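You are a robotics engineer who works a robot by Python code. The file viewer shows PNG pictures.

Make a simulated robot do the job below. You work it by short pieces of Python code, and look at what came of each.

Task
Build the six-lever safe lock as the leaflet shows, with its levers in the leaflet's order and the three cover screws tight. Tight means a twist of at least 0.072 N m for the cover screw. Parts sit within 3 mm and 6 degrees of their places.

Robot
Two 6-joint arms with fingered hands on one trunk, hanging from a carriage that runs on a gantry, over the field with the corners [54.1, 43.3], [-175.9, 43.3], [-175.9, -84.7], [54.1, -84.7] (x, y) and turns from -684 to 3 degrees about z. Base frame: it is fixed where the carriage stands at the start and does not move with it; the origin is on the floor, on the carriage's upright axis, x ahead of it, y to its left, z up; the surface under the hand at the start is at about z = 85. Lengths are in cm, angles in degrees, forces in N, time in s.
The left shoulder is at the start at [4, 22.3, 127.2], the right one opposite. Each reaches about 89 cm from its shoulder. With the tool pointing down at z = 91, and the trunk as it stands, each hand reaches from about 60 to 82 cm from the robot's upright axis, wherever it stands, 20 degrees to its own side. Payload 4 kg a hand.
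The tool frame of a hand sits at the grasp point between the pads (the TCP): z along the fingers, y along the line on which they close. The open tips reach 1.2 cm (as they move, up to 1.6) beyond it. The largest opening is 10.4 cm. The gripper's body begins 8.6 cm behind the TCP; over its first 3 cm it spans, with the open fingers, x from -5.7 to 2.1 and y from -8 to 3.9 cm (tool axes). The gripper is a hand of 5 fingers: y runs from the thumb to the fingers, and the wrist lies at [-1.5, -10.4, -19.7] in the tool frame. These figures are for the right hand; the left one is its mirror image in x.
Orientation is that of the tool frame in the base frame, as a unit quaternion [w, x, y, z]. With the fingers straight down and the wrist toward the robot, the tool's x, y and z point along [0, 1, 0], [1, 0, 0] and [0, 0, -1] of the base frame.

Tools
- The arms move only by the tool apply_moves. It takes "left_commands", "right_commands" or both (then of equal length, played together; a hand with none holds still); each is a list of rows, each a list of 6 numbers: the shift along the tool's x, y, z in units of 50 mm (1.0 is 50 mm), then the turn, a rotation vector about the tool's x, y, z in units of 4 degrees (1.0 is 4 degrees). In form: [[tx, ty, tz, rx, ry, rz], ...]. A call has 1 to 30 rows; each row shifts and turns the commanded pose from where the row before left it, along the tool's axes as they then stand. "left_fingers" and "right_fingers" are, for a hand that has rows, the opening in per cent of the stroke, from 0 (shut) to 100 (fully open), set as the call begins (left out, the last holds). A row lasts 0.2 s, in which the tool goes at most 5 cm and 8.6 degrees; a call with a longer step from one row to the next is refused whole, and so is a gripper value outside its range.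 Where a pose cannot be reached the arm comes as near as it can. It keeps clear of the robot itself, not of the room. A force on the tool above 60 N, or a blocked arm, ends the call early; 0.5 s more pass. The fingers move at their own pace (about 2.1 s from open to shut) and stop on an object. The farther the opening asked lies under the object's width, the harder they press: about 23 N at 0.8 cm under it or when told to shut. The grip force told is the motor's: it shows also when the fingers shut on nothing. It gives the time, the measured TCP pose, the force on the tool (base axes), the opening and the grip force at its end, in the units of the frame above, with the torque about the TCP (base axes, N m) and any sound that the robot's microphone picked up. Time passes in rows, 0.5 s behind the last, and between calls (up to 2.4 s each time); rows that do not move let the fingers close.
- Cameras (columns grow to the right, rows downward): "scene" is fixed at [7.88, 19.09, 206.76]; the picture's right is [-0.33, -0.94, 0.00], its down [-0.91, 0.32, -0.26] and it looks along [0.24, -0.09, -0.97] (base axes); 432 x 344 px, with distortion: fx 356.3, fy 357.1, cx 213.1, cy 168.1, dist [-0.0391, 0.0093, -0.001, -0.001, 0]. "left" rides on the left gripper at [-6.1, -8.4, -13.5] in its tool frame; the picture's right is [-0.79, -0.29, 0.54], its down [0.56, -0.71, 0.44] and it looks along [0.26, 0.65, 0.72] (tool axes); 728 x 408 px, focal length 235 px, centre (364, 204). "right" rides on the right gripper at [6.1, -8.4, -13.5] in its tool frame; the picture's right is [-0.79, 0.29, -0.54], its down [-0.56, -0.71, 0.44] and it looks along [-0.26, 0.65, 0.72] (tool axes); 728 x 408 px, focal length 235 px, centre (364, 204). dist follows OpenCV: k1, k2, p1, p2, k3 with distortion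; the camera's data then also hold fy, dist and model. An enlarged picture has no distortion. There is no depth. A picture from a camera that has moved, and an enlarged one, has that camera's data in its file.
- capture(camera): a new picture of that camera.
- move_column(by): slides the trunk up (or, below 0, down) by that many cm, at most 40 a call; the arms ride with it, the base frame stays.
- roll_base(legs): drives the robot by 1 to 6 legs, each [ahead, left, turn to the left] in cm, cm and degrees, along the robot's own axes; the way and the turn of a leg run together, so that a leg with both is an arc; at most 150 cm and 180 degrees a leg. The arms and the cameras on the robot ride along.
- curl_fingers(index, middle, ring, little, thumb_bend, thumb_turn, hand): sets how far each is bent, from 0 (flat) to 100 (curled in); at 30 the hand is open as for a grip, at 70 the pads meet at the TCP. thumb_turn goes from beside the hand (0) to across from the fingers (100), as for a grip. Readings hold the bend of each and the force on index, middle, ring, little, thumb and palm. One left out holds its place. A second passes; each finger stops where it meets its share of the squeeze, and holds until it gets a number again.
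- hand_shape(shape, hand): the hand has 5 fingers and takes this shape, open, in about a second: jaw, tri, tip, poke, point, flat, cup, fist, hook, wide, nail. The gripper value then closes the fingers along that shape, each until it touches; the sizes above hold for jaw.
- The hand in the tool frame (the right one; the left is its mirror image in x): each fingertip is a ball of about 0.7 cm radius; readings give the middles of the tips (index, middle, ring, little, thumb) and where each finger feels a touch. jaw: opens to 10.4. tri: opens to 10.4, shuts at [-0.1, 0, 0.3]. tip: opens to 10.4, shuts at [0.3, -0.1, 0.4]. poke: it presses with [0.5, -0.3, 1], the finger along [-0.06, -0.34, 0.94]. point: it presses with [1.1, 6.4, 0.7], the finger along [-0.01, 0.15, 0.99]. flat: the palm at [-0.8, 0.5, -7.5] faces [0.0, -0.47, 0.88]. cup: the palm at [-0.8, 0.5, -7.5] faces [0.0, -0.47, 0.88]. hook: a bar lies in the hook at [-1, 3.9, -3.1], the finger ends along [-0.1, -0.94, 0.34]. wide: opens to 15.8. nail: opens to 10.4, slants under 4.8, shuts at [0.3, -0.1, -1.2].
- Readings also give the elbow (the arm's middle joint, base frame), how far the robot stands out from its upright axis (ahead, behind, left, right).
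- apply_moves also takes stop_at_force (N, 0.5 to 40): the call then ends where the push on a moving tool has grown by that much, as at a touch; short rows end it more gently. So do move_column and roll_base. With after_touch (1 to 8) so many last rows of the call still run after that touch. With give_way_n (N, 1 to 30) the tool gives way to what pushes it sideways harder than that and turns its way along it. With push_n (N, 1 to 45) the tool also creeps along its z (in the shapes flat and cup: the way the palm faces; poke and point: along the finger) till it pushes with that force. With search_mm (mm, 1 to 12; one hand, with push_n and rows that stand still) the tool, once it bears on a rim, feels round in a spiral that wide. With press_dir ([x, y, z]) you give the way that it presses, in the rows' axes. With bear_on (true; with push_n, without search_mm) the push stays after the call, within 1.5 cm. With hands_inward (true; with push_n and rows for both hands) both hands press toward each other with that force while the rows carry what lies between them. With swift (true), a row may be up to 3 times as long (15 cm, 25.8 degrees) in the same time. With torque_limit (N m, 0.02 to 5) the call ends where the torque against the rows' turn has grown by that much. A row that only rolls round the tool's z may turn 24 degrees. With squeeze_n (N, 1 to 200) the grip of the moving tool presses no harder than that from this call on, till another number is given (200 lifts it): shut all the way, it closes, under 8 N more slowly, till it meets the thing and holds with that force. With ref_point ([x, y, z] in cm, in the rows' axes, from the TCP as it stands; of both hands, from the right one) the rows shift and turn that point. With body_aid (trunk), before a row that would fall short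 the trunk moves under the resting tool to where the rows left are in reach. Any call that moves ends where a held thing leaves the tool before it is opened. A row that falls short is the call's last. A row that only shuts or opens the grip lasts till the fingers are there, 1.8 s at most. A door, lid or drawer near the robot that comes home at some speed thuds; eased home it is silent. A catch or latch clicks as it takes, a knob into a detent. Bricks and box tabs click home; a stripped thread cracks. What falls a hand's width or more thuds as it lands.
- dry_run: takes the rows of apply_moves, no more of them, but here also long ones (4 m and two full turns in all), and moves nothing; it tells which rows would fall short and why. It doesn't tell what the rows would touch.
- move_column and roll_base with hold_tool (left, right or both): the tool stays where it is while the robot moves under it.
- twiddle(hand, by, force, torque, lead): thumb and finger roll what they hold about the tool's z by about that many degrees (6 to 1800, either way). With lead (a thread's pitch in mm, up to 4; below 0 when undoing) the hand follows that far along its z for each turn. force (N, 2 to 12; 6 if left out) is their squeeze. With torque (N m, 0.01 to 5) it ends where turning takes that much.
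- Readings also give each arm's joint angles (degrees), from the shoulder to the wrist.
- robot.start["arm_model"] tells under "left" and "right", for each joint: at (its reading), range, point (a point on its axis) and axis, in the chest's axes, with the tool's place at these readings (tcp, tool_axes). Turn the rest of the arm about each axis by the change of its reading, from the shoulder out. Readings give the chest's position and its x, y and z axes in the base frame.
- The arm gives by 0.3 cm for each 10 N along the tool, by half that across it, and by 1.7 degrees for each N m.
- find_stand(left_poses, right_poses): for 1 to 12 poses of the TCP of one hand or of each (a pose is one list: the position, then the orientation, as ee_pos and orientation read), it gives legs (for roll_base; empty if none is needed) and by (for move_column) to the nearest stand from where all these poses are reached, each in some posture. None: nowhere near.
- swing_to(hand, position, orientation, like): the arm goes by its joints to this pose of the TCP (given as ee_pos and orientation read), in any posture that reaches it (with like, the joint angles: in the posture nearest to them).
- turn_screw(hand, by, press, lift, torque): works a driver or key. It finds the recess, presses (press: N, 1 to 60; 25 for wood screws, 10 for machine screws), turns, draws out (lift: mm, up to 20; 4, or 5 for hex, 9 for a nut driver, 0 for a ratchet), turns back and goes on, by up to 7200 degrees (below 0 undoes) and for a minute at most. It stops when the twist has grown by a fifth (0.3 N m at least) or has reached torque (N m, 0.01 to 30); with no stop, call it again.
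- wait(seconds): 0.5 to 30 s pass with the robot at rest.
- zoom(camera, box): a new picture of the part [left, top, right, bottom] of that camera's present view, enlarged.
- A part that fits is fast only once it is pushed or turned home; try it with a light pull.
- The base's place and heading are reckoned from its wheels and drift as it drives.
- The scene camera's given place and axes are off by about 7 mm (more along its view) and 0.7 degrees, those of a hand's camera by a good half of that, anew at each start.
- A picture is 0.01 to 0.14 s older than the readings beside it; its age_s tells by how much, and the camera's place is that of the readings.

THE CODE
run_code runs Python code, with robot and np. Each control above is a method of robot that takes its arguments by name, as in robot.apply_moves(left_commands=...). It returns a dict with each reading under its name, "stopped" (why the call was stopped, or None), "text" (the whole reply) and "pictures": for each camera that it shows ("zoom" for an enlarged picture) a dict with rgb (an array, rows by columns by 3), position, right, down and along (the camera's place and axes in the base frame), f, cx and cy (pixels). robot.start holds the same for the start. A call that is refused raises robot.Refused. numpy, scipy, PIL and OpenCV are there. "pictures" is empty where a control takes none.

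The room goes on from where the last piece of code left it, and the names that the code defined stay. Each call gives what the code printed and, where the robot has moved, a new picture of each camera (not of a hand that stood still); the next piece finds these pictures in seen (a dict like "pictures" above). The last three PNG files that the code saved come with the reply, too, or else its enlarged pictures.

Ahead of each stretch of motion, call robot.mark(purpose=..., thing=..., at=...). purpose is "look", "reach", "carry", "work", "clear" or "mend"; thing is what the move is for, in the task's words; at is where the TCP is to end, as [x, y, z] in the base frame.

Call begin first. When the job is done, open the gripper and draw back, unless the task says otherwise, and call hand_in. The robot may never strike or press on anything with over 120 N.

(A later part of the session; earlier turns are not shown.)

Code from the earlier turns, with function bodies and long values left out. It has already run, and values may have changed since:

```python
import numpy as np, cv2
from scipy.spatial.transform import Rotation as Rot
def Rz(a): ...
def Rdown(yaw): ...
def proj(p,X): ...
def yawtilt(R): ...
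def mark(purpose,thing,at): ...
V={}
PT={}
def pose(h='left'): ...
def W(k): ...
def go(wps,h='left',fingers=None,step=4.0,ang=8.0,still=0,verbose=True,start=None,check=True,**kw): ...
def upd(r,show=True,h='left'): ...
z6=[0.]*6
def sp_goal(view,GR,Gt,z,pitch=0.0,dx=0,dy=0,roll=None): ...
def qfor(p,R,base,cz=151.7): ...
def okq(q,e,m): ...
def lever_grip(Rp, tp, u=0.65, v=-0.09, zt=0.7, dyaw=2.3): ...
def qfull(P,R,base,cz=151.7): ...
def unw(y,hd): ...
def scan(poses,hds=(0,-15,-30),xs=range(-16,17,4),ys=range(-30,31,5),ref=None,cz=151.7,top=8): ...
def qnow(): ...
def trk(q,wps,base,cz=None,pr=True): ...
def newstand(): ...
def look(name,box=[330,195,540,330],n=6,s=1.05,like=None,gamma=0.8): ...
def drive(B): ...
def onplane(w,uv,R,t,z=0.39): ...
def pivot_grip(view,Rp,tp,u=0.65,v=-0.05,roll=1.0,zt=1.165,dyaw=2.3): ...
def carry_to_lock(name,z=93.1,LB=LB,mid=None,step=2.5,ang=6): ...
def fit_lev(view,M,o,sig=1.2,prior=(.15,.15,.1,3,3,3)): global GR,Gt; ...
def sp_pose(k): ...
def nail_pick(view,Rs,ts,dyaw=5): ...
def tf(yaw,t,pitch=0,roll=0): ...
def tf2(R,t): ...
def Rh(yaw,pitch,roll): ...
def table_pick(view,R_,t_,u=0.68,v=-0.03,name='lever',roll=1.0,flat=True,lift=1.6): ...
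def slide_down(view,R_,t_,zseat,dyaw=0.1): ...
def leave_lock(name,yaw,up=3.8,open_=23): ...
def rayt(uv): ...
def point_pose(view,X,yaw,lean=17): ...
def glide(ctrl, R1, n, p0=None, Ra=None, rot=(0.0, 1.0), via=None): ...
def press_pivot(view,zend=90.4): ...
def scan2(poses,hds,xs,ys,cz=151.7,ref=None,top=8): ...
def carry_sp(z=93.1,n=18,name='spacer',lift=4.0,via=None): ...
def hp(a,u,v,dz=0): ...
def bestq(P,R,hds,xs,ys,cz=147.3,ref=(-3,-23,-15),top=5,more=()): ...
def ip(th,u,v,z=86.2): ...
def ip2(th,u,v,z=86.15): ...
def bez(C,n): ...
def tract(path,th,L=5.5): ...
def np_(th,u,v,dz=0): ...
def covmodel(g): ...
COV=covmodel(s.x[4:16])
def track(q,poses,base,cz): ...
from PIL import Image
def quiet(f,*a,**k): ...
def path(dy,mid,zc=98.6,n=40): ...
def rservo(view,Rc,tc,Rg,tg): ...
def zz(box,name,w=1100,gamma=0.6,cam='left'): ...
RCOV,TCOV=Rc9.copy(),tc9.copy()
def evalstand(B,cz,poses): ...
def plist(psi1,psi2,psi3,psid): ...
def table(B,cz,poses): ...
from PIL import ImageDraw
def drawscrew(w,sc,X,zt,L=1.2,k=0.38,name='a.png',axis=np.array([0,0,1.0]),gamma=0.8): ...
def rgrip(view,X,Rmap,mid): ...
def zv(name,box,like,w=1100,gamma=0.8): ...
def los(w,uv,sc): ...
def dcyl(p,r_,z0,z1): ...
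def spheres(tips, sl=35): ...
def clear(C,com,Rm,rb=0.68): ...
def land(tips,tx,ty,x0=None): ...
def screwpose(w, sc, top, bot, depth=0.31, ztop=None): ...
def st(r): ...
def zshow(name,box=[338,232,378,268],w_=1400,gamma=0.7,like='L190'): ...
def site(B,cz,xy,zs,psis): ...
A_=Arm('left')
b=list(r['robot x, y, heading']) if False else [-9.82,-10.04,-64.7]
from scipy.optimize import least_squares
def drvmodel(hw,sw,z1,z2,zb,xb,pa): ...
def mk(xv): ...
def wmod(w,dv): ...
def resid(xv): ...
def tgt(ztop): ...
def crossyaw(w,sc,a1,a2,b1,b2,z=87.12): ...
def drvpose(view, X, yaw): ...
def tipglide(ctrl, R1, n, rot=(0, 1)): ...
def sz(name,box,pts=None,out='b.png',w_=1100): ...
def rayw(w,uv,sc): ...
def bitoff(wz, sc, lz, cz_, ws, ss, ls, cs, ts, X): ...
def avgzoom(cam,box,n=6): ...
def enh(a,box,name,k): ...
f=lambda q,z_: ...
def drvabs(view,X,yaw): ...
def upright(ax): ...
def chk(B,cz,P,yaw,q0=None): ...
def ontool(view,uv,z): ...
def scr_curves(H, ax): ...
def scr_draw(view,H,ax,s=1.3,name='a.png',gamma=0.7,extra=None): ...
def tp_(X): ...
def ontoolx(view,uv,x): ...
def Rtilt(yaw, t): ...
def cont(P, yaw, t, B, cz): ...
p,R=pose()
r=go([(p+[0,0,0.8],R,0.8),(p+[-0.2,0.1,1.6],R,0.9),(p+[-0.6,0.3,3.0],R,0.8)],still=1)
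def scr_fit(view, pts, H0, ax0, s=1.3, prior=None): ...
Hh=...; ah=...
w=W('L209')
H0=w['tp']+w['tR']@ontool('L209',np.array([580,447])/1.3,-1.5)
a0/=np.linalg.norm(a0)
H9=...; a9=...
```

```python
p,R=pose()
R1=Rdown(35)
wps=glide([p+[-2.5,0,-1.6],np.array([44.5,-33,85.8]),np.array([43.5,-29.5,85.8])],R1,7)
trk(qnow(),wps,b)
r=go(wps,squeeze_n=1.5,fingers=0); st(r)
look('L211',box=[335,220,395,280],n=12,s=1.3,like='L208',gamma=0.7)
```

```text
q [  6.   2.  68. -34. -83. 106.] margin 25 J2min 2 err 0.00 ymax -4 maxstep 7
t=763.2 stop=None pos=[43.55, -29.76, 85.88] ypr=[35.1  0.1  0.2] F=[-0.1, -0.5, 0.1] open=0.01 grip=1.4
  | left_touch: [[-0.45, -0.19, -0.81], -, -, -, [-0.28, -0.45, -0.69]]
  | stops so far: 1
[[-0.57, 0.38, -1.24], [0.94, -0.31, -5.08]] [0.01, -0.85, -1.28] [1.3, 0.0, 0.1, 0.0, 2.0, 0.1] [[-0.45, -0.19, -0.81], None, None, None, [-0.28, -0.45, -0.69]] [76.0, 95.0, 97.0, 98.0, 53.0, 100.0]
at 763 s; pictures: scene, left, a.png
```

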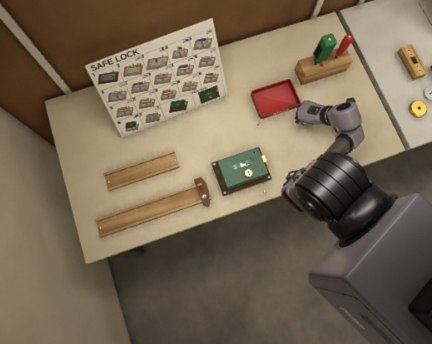

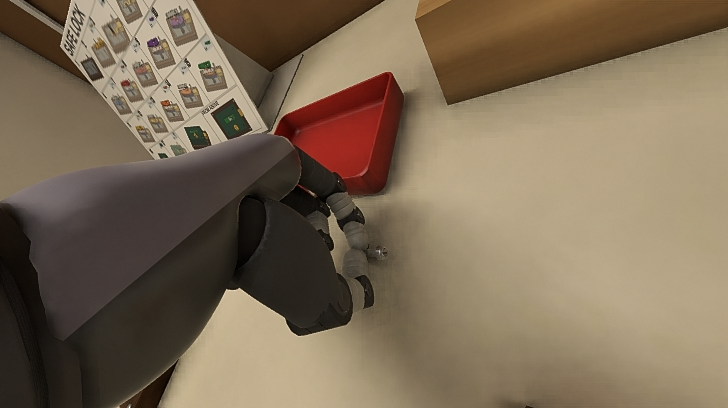

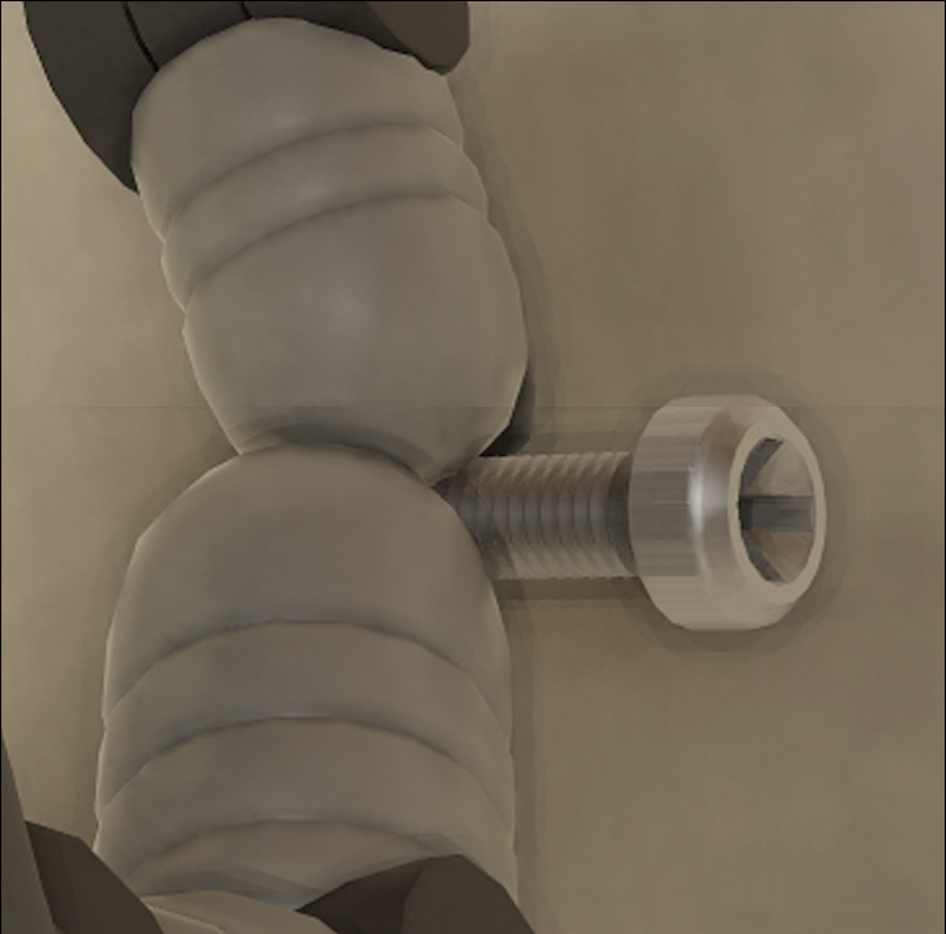

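```python
for k in V:
    if V[k].get('tips') is not None and V[k]['cam']=='left' and 600<V[k]['clock']<690:
        t=np.array(V[k]['tips']); print(k,round(V[k]['clock'],1),t[0],t[1],t[4],V[k]['rgb'].shape[:2], V[k]['tp'].round(2), yawtilt(V[k]['tR']).round(1))
```

```text
L180 601.9 [-0.73  1.48  0.26] [0.96 1.6  0.38] [ 0.09 -1.45  0.24] (1072, 1200) [ 39.99 -21.44  98.75] [ 8.4  2.4 -0.1]
L181 608.2 [-0.73  1.48  0.26] [0.96 1.53 0.35] [-0.08 -1.53  0.35] (1232, 1400) [29.8  -5.53 98.67] [-158.5    2.     0.5]
L182 608.2 [-0.73  1.48  0.26] [0.96 1.53 0.35] [-0.08 -1.53  0.35] (872, 960) [29.8  -5.53 98.67] [-158.5    2.     0.5]
L183 610.3 [-0.73  1.48  0.26] [0.96 1.53 0.35] [ 0.06 -1.49  0.36] (952, 1440) [30.12 -1.37 98.21] [-161.3    3.4    2.2]
L184 612.9 [-0.73  1.48  0.26] [0.96 1.53 0.35] [ 0.06 -1.49  0.36] (952, 1440) [29.82 -1.21 96.36] [-160.1    2.9    2.5]
L185 616.0 [-0.73  1.48  0.26] [0.96 1.53 0.35] [ 0.06 -1.49  0.36] (952, 1440) [29.69 -1.15 93.87] [-160.1    2.4    2.4]
L186 618.6 [-0.71  1.29  0.27] [0.96 1.53 0.35] [ 0.06 -1.27  0.16] (952, 1440) [29.76 -1.33 93.26] [-160.     2.5    2.6]
L187 618.6 [-0.71  1.29  0.27] [0.96 1.53 0.35] [ 0.06 -1.27  0.16] (408, 728) [29.76 -1.33 93.26] [-160.     2.5    2.6]
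L188 618.6 [-0.71  1.29  0.27] [0.96 1.53 0.35] [ 0.06 -1.27  0.16] (408, 728) [29.76 -1.33 93.26] [-160.     2.5    2.6]
L189 620.6 [-0.74  1.42  0.46] [0.96 1.53 0.35] [-0.07 -1.34  0.33] (952, 1440) [29.64 -1.21 93.18] [-160.2    2.4    2.5]
L190 629.5 [-0.68  1.75  0.35] [1.02 1.71 0.36] [-0.04 -1.84  0.25] (900, 900) [ 46.31 -13.55  91.37] [20.1 -0.1  0.2]
L191 629.5 [-0.68  1.75  0.35] [1.02 1.71 0.36] [-0.04 -1.84  0.25] (408, 840) [ 46.31 -13.55  91.37] [20.1 -0.1  0.2]
Z1 629.5 [-0.68  1.75  0.35] [1.02 1.71 0.36] [-0.04 -1.84  0.25] (408, 728) [ 46.31 -13.55  91.37] [20.1 -0.1  0.2]
Z2 631.7 [-0.68  1.75  0.35] [1.02 1.71 0.36] [-0.04 -1.84  0.25] (408, 728) [ 46.41 -13.65  87.26] [40.   0.1  0. ]
Z3 635.3 [-0.48  0.07  0.27] [0.96 0.46 0.44] [-0.01 -0.45  0.14] (408, 728) [ 46.35 -13.64  86.71] [40. -0. -0.]
Z4 637.4 [-0.58  0.5   0.27] [0.98 0.7  0.44] [ 0.13 -1.03  0.34] (408, 728) [ 46.43 -13.63  86.55] [39.9 -0.1 -0.1]
Z5 637.4 [-0.58  0.5   0.27] [0.98 0.7  0.44] [ 0.13 -1.03  0.34] (408, 728) [ 46.43 -13.63  86.55] [39.9 -0.1 -0.1]
Z6 643.2 [-0.63  0.92  0.42] [1.03 0.56 0.37] [ 0.13 -1.03  0.34] (408, 728) [ 46.43 -13.63  86.55] [39.9 -0.1 -0.1]
Z7 646.4 [-0.65  1.12  0.41] [1.06 0.71 0.36] [ 0.07 -0.59  0.17] (408, 728) [ 46.43 -13.63  86.55] [39.9 -0.1 -0.1]
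Z8 646.4 [-0.65  1.12  0.41] [1.06 0.71 0.36] [ 0.07 -0.59  0.17] (408, 728) [ 46.43 -13.63  86.55] [39.9 -0.1 -0.1]
Z9 647.6 [-0.57  1.01  0.37] [1.03 0.55 0.19] [ 0.07 -0.59  0.17] (408, 728) [ 46.43 -13.63  86.55] [39.9 -0.1 -0.1]
Z10 648.7 [-0.57  1.01  0.37] [1.06 0.21 0.09] [-0.02 -0.63  0.26] (408, 728) [ 46.43 -13.63  86.55] [39.9 -0.1 -0.1]
Z11 651.8 [-0.57  1.01  0.37] [1.03 0.2  0.03] [-0.02 -0.63  0.26] (408, 728) [ 46.51 -13.12  86.68] [ 34.5  28.  -22. ]
Z12 652.7 [-0.64  1.35  0.41] [1.03 0.2  0.03] [-0.02 -0.63  0.26] (408, 728) [ 46.5  -13.13  86.68] [ 34.6  28.  -22. ]
Z13 655.5 [-0.64  1.35  0.41] [ 1.02  0.04 -0.1 ] [ 0.   -0.69  0.28] (408, 728) [ 46.55 -12.96  86.61] [ 30.3  31.7 -30.7]
Z14 656.7 [-0.73  1.56  0.36] [ 1.02  0.04 -0.1 ] [ 0.   -0.69  0.28] (408, 728) [ 46.56 -12.97  86.62] [ 30.3  31.7 -30.8]
Z15 660.1 [-0.73  1.82  0.4 ] [ 1.   -0.19 -0.31] [ 0.43 -2.76  0.27] (408, 728) [ 46.87 -12.18  86.58] [ 30.2  31.6 -30.8]
L192 666.1 [-0.99  5.17  0.37] [0.99 5.11 0.43] [ 0.02 -5.25  0.25] (1392, 1312) [ 50.07 -27.54 112.01] [0.1 0.3 0. ]
L193 667.6 [-0.99  5.17  0.37] [0.99 5.11 0.43] [ 0.02 -5.25  0.25] (952, 1040) [ 59.5  -36.6  111.99] [ 0.   0.2 -0. ]
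L194 670.5 [-0.92  4.24  0.41] [0.97 4.28 0.41] [-0.01 -4.41  0.26] (1112, 1120) [ 60.14 -39.1  103.46] [ 0.1 -0.3  0.3]
L195 674.1 [-0.92  4.24  0.41] [0.97 4.28 0.41] [-0.01 -4.41  0.26] (1112, 1120) [ 60.09 -39.26 100.21] [ 0.1 -0.5  0.2]
L196 680.4 [-0.79  2.68  0.39] [1.03 2.01 0.61] [-0.07 -3.08  0.23] (1112, 1120) [ 60.17 -39.03 100.5 ] [ 0.1 -1.1  0.5]
L197 683.6 [-0.92  3.62  0.35] [0.96 3.8  0.39] [-0.03 -3.83  0.34] (1112, 1120) [ 59.66 -39.51 101.61] [18.3  0.6 -0.4]
L198 684.1 [-0.92  3.62  0.35] [0.96 3.8  0.39] [-0.03 -3.83  0.34] (1112, 1120) [ 59.67 -39.5  101.62] [18.3  0.6 -0.4]
L199 686.3 [-0.92  3.62  0.35] [0.96 3.8  0.39] [-0.03 -3.83  0.34] (1112, 1120) [ 59.9  -39.61 101.69] [16.3 -0.6  0.6]
L200 689.8 [-0.8   2.64  0.41] [1.04 2.56 0.45] [ 0.06 -2.62  0.3 ] (1112, 1120) [ 59.92 -39.6  101.67] [16.3 -0.6  0.5]
at 763 s; pictures: none, as the robot has not moved
```

```python
def mos(keys,name,cols=3,w_=640):
    ims=[Image.fromarray(((V[k]['rgb']/255.)**0.65*255).astype(np.uint8)).resize((w_,int(w_*V[k]['rgb'].shape[0]/V[k]['rgb'].shape[1])),Image.LANCZOS) for k in keys]
    h=max(i.size[1] for i in ims); M_=Image.new('RGB',(w_*cols,h*((len(ims)+cols-1)//cols)))
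    for i,im in enumerate(ims):
        ImageDraw.Draw(im).text((5,5),keys[i],fill=(255,255,0)); M_.paste(im,((i%cols)*w_,(i//cols)*h))
    M_.save(name)
mos(['Z2','Z3','Z4','Z5','Z6','Z7'],'a.png',2,728); mos(['Z8','Z9','Z10','Z11','Z12','Z13','Z14','Z15'],'b.png',2,728)
```

```text
at 763 s; pictures: a.png, b.png
```

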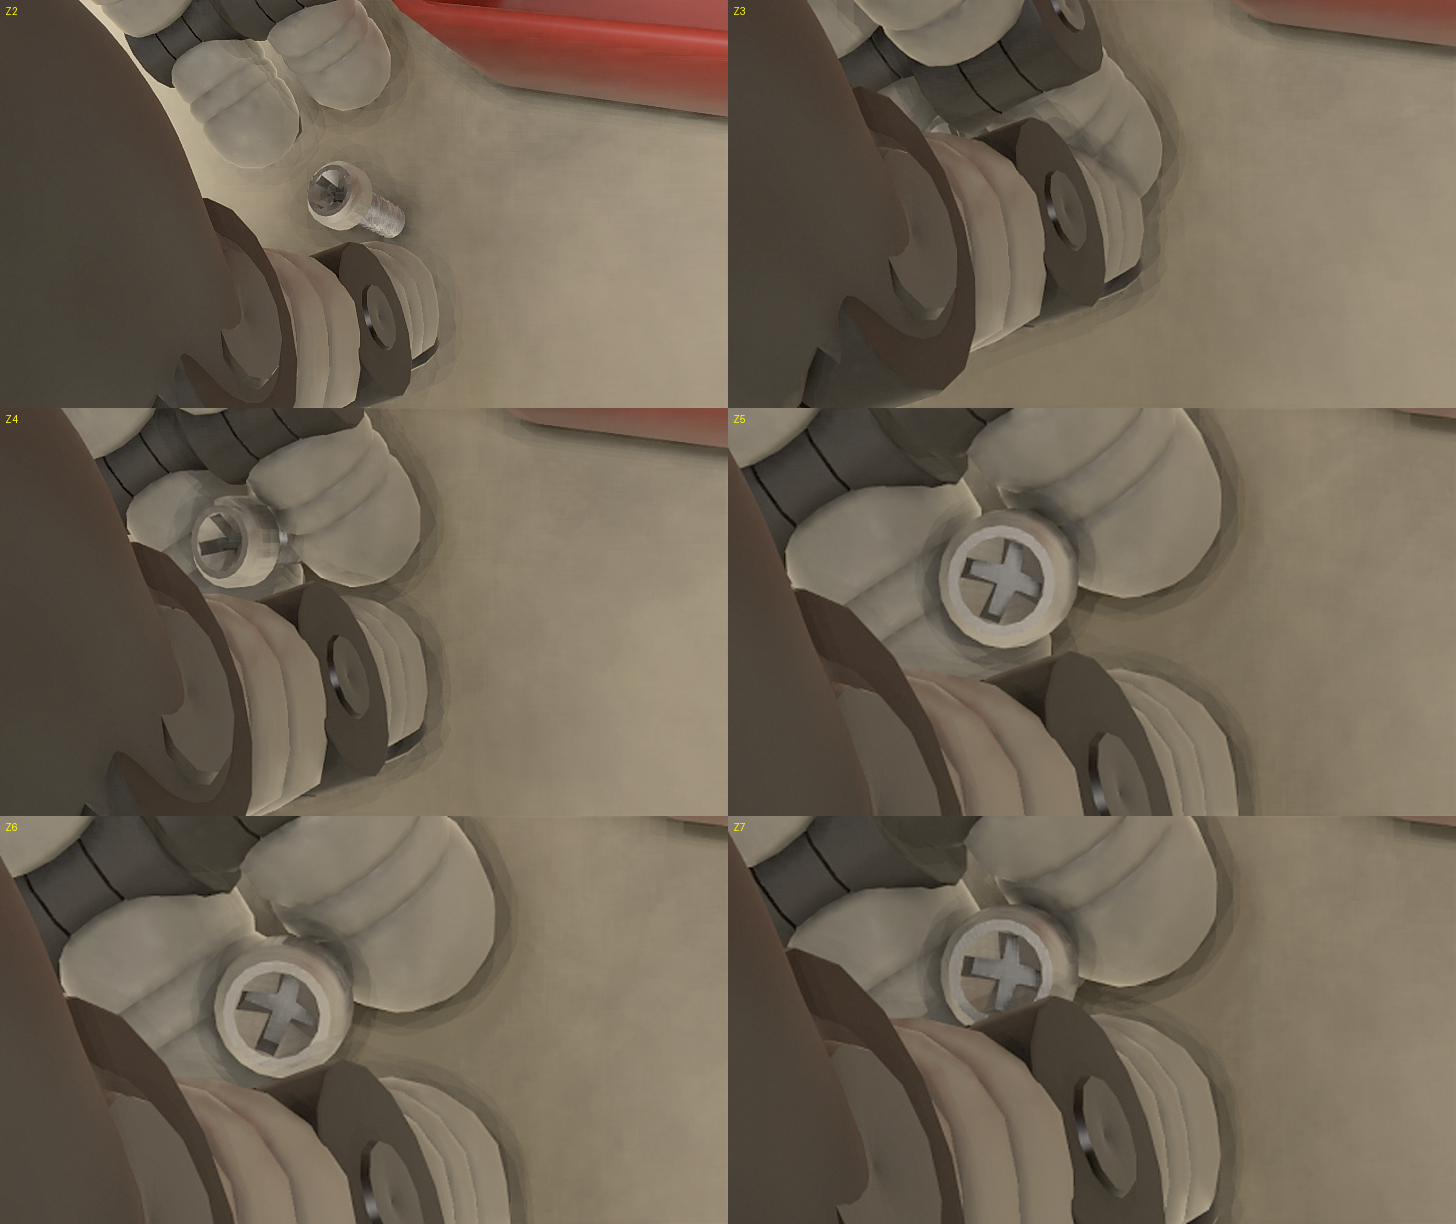

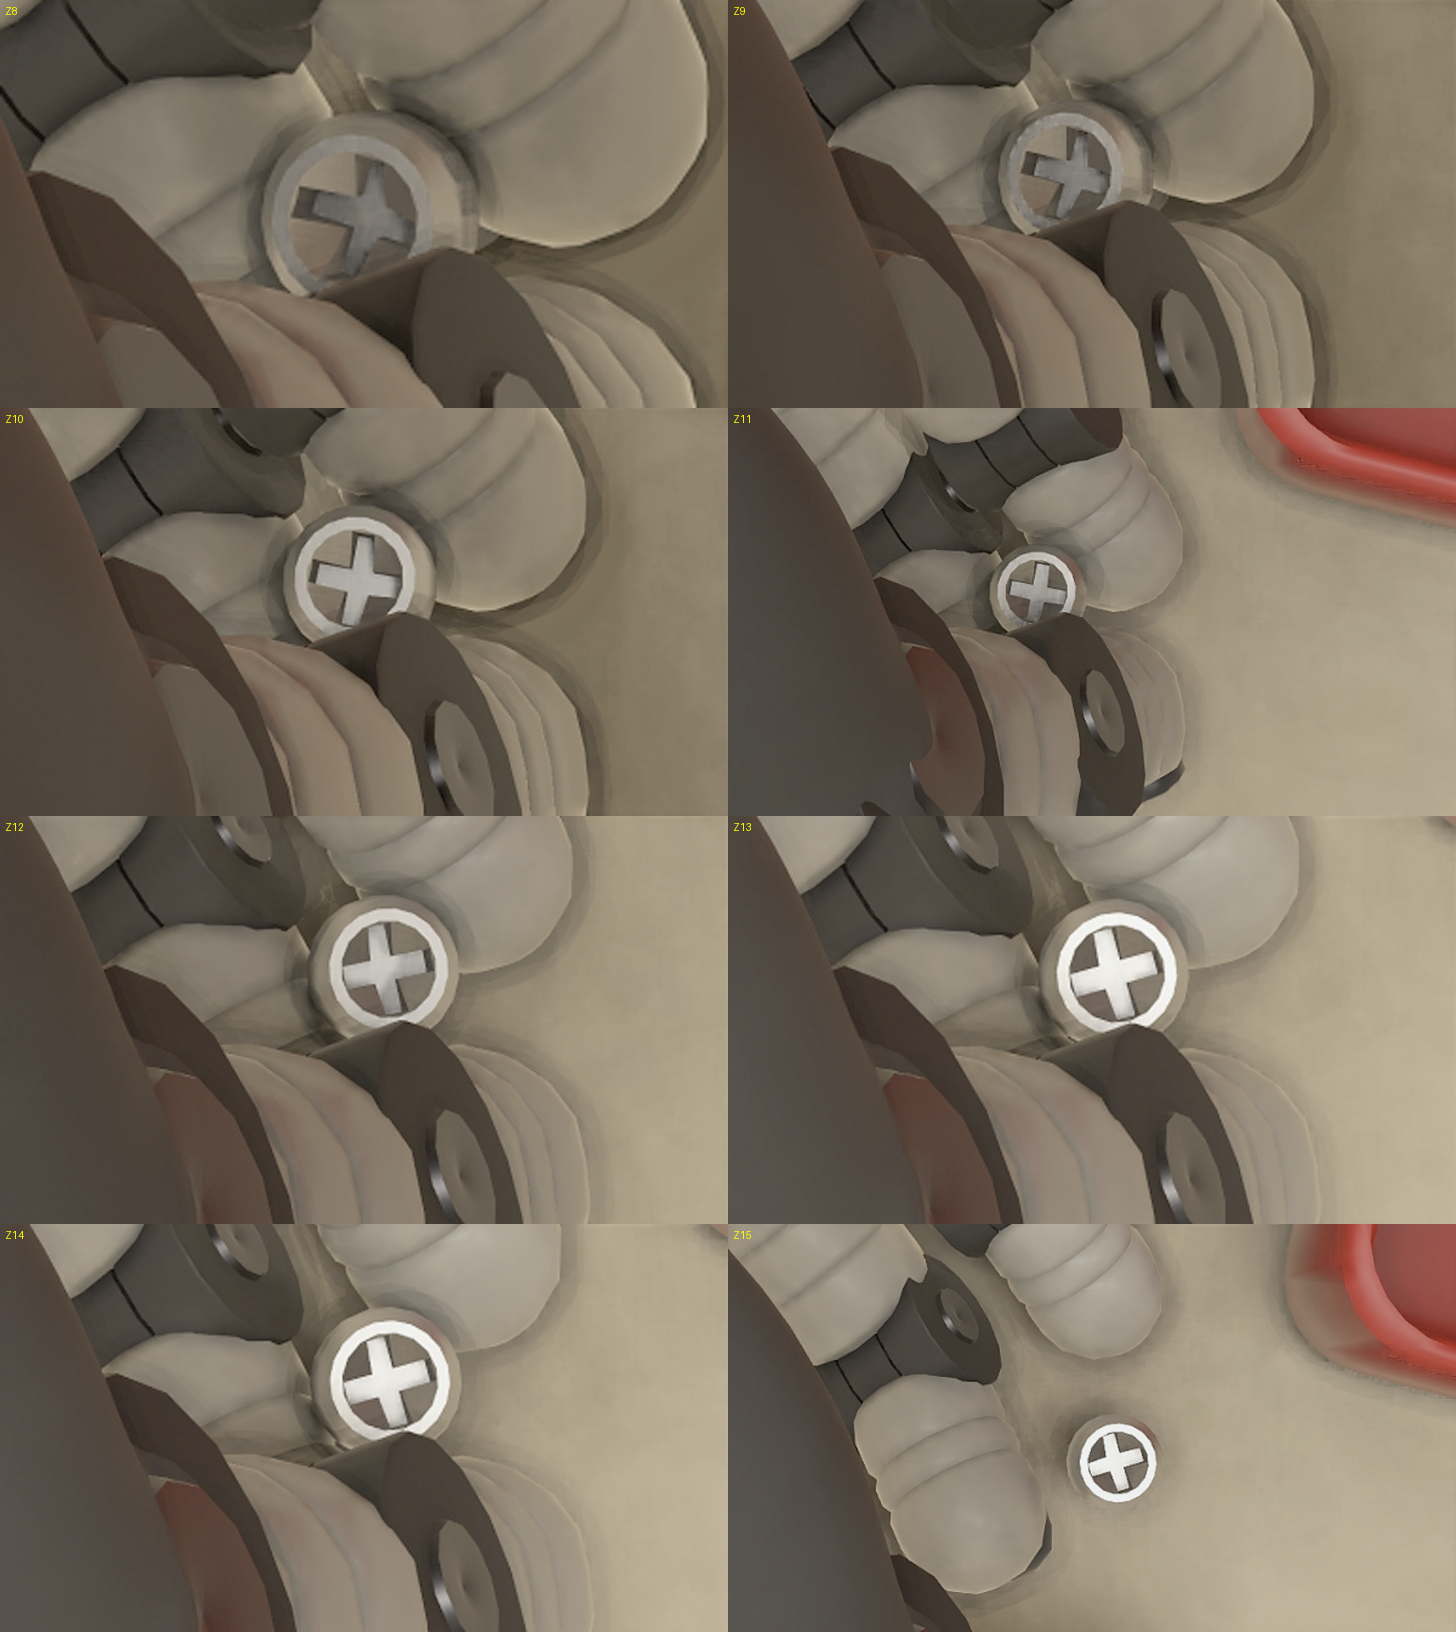

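```python
for k,v in PT.items(): print(k,np.round(v,2),end='; ')
print(); print({k:np.round(RCOV@np.array(v)+TCOV,2).tolist() for k,v in COV.items()})
ss=sz('S64',[160,140,215,200],pts=[PT['rkhG']],w_=1100)
w=W('L211'); H0=w['tp']+w['tR']@ontool('L211',np.array([779,511])/1.3,-0.8); a0=w['tR']@np.array([0.9,0.4,0.0]); a0/=np.linalg.norm(a0)
Hh,ah=scr_fit('L211',{0:[(775,437),(743,470),(743,550),(780,585),(812,540),(812,485)],3:[(665,403),(635,450),(636,570),(670,622)],2:[(750,395),(750,627)],'sh':[(490,456),(625,452),(505,578),(635,576)]},H0,a0)
scr_draw('L211',Hh,ah)
```

```text
PF [36.15 -6.26 91.94]; PL [29.44  5.13 91.94]; PN [29.38 -6.42 91.94]; b_h1 [54.25 -8.46 87.29]; b_h2 [ 52.51 -10.49  87.39]; b_h3 [50.06 -8.36 87.35]; b_h4 [51.78 -6.34 87.33]; b_s1 [45.26 -2.47 86.02]; b_s1a [46.13 -2.64 85.68]; b_s1b [45.57 -3.29 85.83]; b_s2 [50.01 -6.54 85.74]; b_st [47.99 -4.82 89.43]; b_t1 [45.11 -0.48 85.87]; b_t2 [43.28 -2.58 85.91]; cFL [37.12  6.22 87.77]; cNL [28.33  6.26 87.77]; cNR [28.28 -7.5  87.77]; g1 [33.71  1.13 88.14]; g2 [33.68 -5.03 88.14]; green_h [35.3  10.31 85.79]; key [29.91 -1.44 90.74]; piv [33.71  4.12 91.85]; scr2 [ 46.92 -12.36  87.14]; sq [36.39  0.72 90.11]; wFL [38.12  7.5  87.5 ]; wFR [38.04 -8.84 87.5 ]; cFR [37.04 -7.56 87.76]; wNR [27.29 -8.77 87.5 ]; stump [33.71 -2.61 91.78]; t1 [35.13  2.33 87.99]; t2 [32.36  2.35 87.96]; H1 [ 36.45 -40.55  86.84]; H2 [ 36.45 -43.54  86.82]; H3 [ 36.44 -46.54  86.79]; Hs1 [ 37.66 -39.25  86.95]; Hs2 [ 37.63 -47.81  86.9 ]; Hc [ 34.66 -48.31  86.74]; scr1 [23.23 -5.61 87.07]; wNL [27.35  7.54 87.5 ]; bushtop [29.95 -1.42 91.49]; spA [35.8   1.53 91.7 ]; spB [36.97  1.52 91.72]; spC [36.95 -0.22 91.7 ]; spD [35.79 -0.22 91.68]; spLt [35.46 -3.69 91.66]; scr3 [ 51.65 -35.71  87.12]; rktNL [ 56.4  -34.19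  92.39]; rktFL [ 63.37 -34.24  92.39]; rktNR [ 56.29 -53.07  92.39]; rktFR [ 63.25 -53.12  92.39]; rkbNL [ 56.4  -34.19  85.45]; rkbNR [ 56.29 -53.07  85.45]; rkbFL [ 63.37 -34.24  85.45]; rkhG [ 59.77 -39.36  92.39]; rkhR [ 59.79 -47.88  92.39]; rkscr [ 51.65 -35.71  87.12]; rkred [ 59.74 -48.14 105.01]; 
{'PN': [29.47, -6.4, 92.19], 'PF': [36.24, -6.28, 92.18], 'PL': [29.55, 5.1, 92.25], 'kNR': [27.99, -7.89, 92.19], 'kNL': [28.07, 6.57, 92.26], 'kFL': [37.55, 6.51, 92.24], 'kFR': [37.46, -7.95, 92.17], 'bNR': [27.98, -7.87, 87.41], 'bNL': [28.06, 6.59, 87.48], 'bFL': [37.54, 6.53, 87.46], 'bFR': [37.45, -7.92, 87.39], 'wiNR': [32.71, -4.48, 92.19], 'wiFR': [34.75, -4.49, 92.19], 'wiNL': [32.75, 2.74, 92.23], 'wiFL': [34.79, 2.72, 92.23], 'boss': [30.04, -1.43, 93.64], 'nN': [32.09, -7.89, 87.4], 'nF': [35.28, -7.91, 87.39]}
rms 1.7 in tool [-1.86 -1.13 -0.87] [0.86 0.51 0.07]
at 763 s; pictures: b.png, a.png
```

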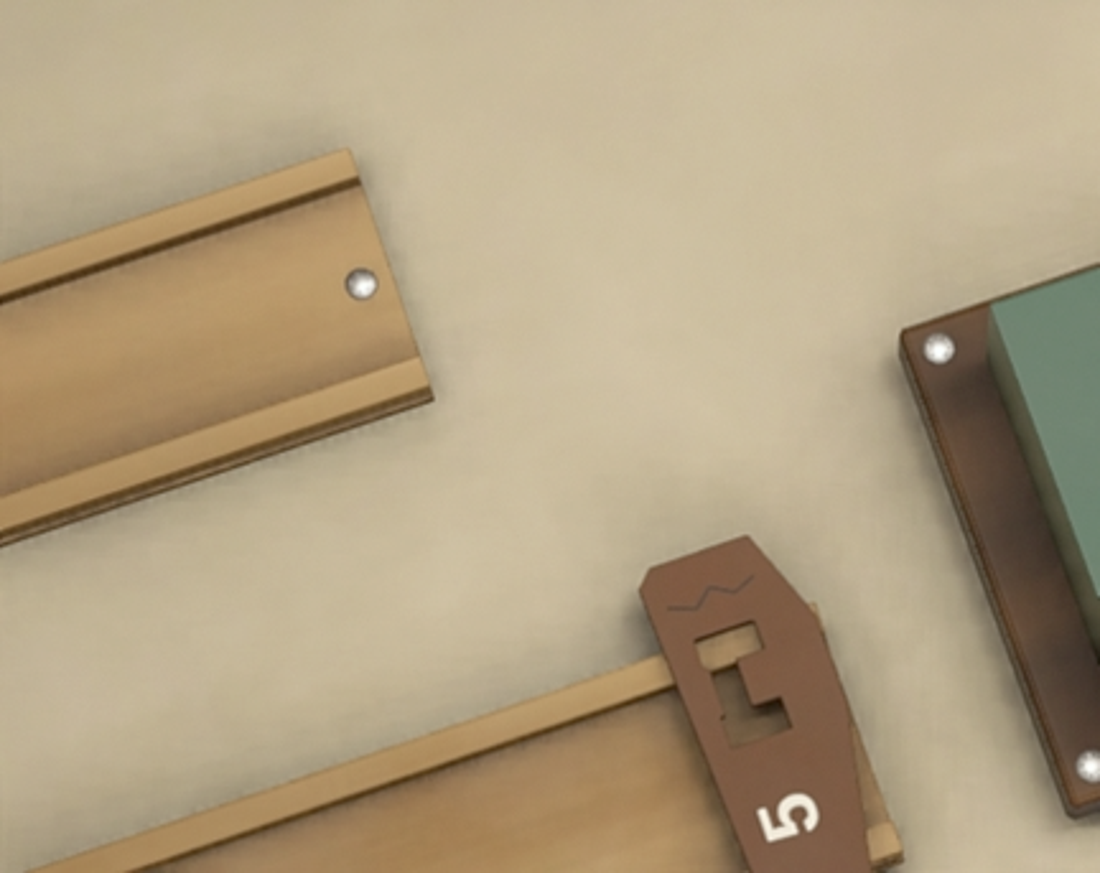

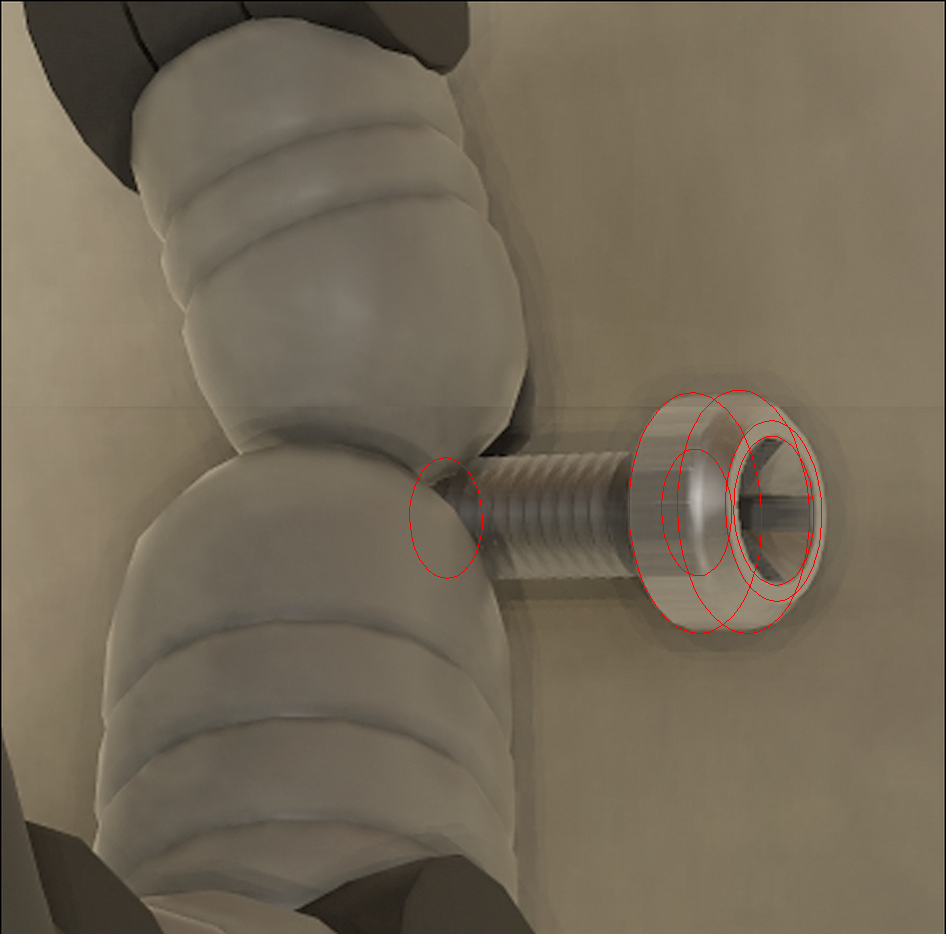

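```python
for P,yaw in (((40.0,-42,84.9),59),((40.0,-45,84.9),59),((36,-41,86.5),0),((33.5,-41,88),0),((38.5,-41.5,86),0),((38.5,-41.5,86),25)):
    q=chk(b,147,P,yaw); print(P,yaw,None if q is None else (q.round(0),round(A_.margin(q))))
ss=sz('S65',[335,105,375,150],pts=[PT['H1'],PT['H2'],PT['H3'],PT['Hc']],w_=1000)
print([k for k in V if k.startswith('S')][:70])
```

```text
(40.0, -42, 84.9) 59 None
(40.0, -45, 84.9) 59 None
(36, -41, 86.5) 0 (array([  8.,  -9.,  66., -48., -65.,  82.]), 14)
(33.5, -41, 88) 0 (array([  5., -12.,  71., -50., -67.,  81.]), 11)
(38.5, -41.5, 86) 0 (array([ 11.,  -6.,  62., -45., -63.,  83.]), 17)
(38.5, -41.5, 86) 25 (array([ 19.,  -7.,  50., -46., -77., 106.]), 16)
['S0', 'S2r', 'S2l', 'S5', 'S6', 'S7', 'S9', 'S10', 'S11', 'S12b', 'S12', 'S14', 'S26', 'S34', 'S20', 'S21', 'S22', 'S23', 'S24', 'S25', 'S27', 'S28', 'S29', 'S40', 'S41', 'S42', 'S43', 'S44', 'S45', 'S46', 'S47', 'S48', 'S49', 'S50', 'S51', 'S52', 'S53', 'S54', 'S55', 'S56', 'S57', 'S58', 'S59', 'S60', 'S61', 'S62', 'S63', 'S64', 'S65']
at 763 s; pictures: b.png
```

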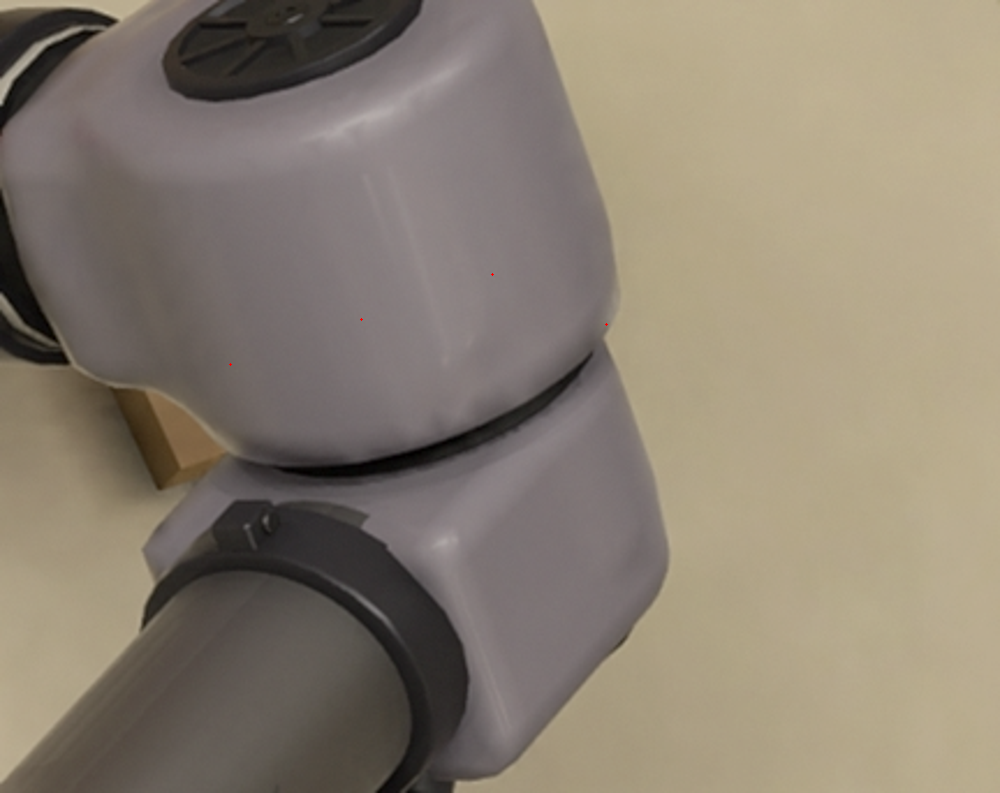

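```python
p,R=pose(); rel=Rz(-b[2])@(p-np.array([b[0],b[1],0])); print(rel)
for hd in (-64.7,-58,-52,-46):
  for tgt_ in ((41,-42.5),(41,-46),(38,-46)):
    o=np.array([*tgt_,0])-Rz(hd)@np.array([rel[0],rel[1],0]); B_=[o[0],o[1],hd]; out=[]
    for P,yaw in (((40.2,-42.5,85),59),((36.5,-41.4,86.6),0),((33.5,-41.4,88),0),((38.6,-42,86),0)):
        q=chk(B_,147,P,yaw); out.append('--' if q is None else str(q.round(0).astype(int).tolist()))
    print(np.round(B_,1),out)
```

```text
[40.612 39.967 85.877]
[-12.5 -22.9 -64.7] ['[15, 2, 57, -28, -93, 127]', '[-9, 0, 86, -37, -65, 77]', '[-12, -4, 91, -40, -66, 76]', '[-6, 3, 82, -35, -63, 78]']
[-12.5 -26.4 -64.7] ['[9, 4, 64, -27, -94, 125]', '[-14, 3, 90, -35, -64, 78]', '[-17, -2, 95, -38, -66, 76]', '[-12, 5, 87, -32, -63, 78]']
[-15.5 -26.4 -64.7] ['[12, 7, 60, -24, -92, 125]', '[-12, 7, 88, -31, -64, 78]', '[-15, 3, 94, -34, -66, 76]', '[-9, 9, 84, -29, -62, 78]']
[-14.4 -29.2 -58. ] ['[12, 2, 60, -31, -90, 121]', '[-11, 2, 88, -34, -61, 71]', '[-14, -2, 94, -37, -62, 70]', '[-8, 4, 84, -32, -60, 72]']
[-14.4 -32.7 -58. ] ['[7, 4, 66, -29, -91, 120]', '[-16, 5, 92, -31, -60, 72]', '[-19, 1, 97, -35, -62, 71]', '[-13, 7, 88, -29, -59, 73]']
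[-17.4 -32.7 -58. ] ['[10, 7, 61, -26, -89, 119]', '[-14, 9, 89, -27, -60, 72]', '[-17, 5, 95, -30, -62, 71]', '[-10, 10, 85, -26, -58, 72]']
[-15.5 -35.1 -52. ] ['[10, 2, 62, -33, -87, 116]', '[-13, 4, 90, -31, -57, 66]', '[-17, 0, 96, -34, -59, 64]', '[-10, 5, 86, -29, -56, 66]']
[-15.5 -38.6 -52. ] ['[5, 4, 68, -30, -88, 115]', '[-18, 7, 93, -28, -56, 67]', '[-21, 4, 99, -31, -58, 66]', '[-14, 9, 89, -26, -55, 67]']
[-18.5 -38.6 -52. ] ['[9, 7, 63, -28, -86, 115]', '[-15, 11, 90, -24, -56, 67]', '[-18, 8, 96, -27, -59, 66]', '[-11, 12, 86, -23, -55, 67]']
[-16. -41. -46.] ['[8, 2, 65, -34, -84, 112]', '[-15, 5, 91, -27, -54, 60]', '[-19, 2, 97, -30, -56, 59]', '[-11, 7, 87, -26, -53, 60]']
[-16.  -44.5 -46. ] ['[4, 5, 70, -31, -84, 111]', '[-19, 10, 94, -24, -53, 62]', '[-23, 7, 100, -26, -55, 61]', '[-16, 11, 90, -23, -52, 62]']
[-19.  -44.5 -46. ] ['[8, 7, 64, -29, -83, 110]', '[-15, 13, 91, -21, -53, 61]', '[-20, 10, 97, -23, -55, 61]', '[-12, 13, 86, -19, -51, 61]']
at 763 s; pictures: none, as the robot has not moved
```

```python
mark('mend','screw',[40.4,-43.5,84.9])
B_=[-12.3,-23.8,-64.7]; r=drive(B_); b=list(r['robot x, y, heading']); st(r)
look('L212',box=[300,190,620,408],n=4,s=1.1)
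w=W('L212')
for k in ['H1','H2','H3','Hs1','Hs2','Hc']: print(k,(proj(w,[PT[k]])*1.1).round(0))
```

```text
t=764.8 stop=None pos=[41.03, -43.32, 85.73] ypr=[35.1  0.1  0.2] F=[-0.2, -0.2, 0.1] open=0.01 grip=1.1
  | left_touch: [[-0.53, -0.32, -0.73], -, -, -, [-0.42, -0.54, -0.68]]
  | stops so far: 1
base [-12.5, -23.7, -65.0]
[[-0.57, 0.38, -1.24], [1.06, -0.37, -4.98]] [0.01, -0.85, -1.28] [1.0, 0.0, 0.0, 0.1, 1.4, 0.0] [[-0.53, -0.32, -0.73], None, None, None, [-0.42, -0.54, -0.68]] [76.0, 95.0, 97.0, 98.0, 53.0, 100.0]
H1 [[ 29. 572.]]
H2 [[181. 627.]]
H3 [[377. 698.]]
Hs1 [[ -7. 470.]]
Hs2 [[490. 613.]]
Hc [[500. 955.]]
at 765 s; pictures: scene, right, left, a.png
```

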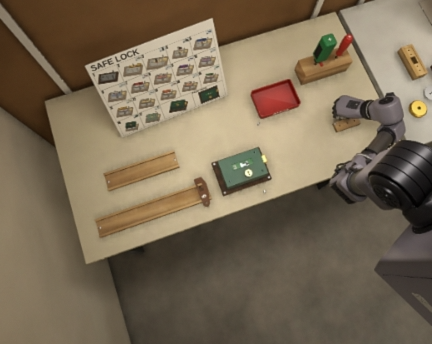

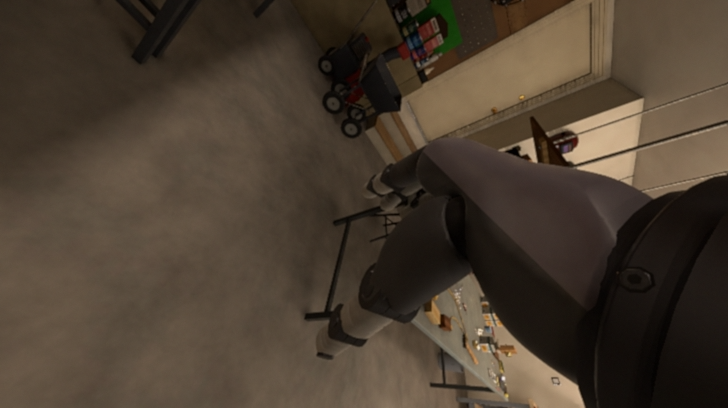

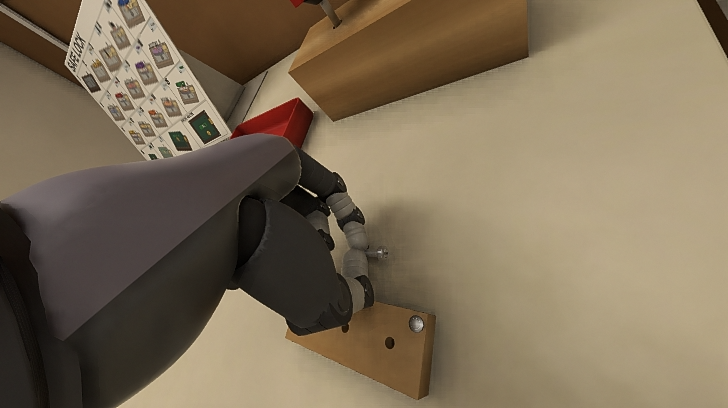

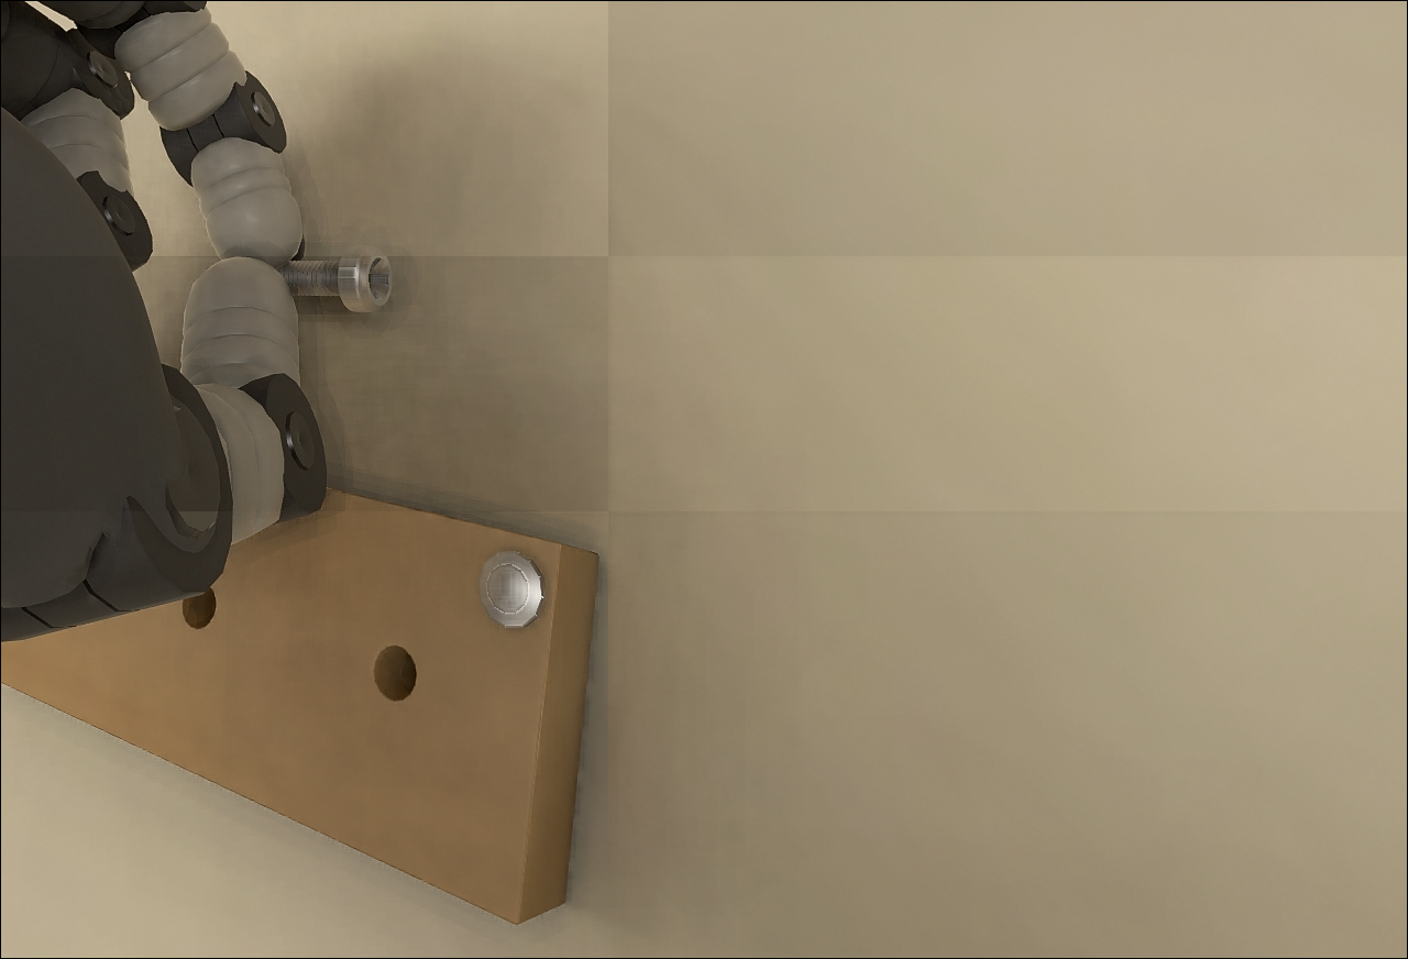

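```python
look('L213',box=[270,40,560,408],n=4,s=0.9)
w=W('L213')
for k in ['H2','H3','Hs2','Hc','rktNL','rkbNL','rkbNR']: print(k,(proj(w,[PT[k]])*0.9).round(0))
```

```text
H2 [[ 256. 1053.]]
H3 [[ 417. 1111.]]
Hs2 [[ 509. 1042.]]
Hc [[ 517. 1321.]]
rktNL [[ 57. 126.]]
rkbNL [[222. 302.]]
rkbNR [[924.  71.]]
at 765 s; pictures: a.png
```

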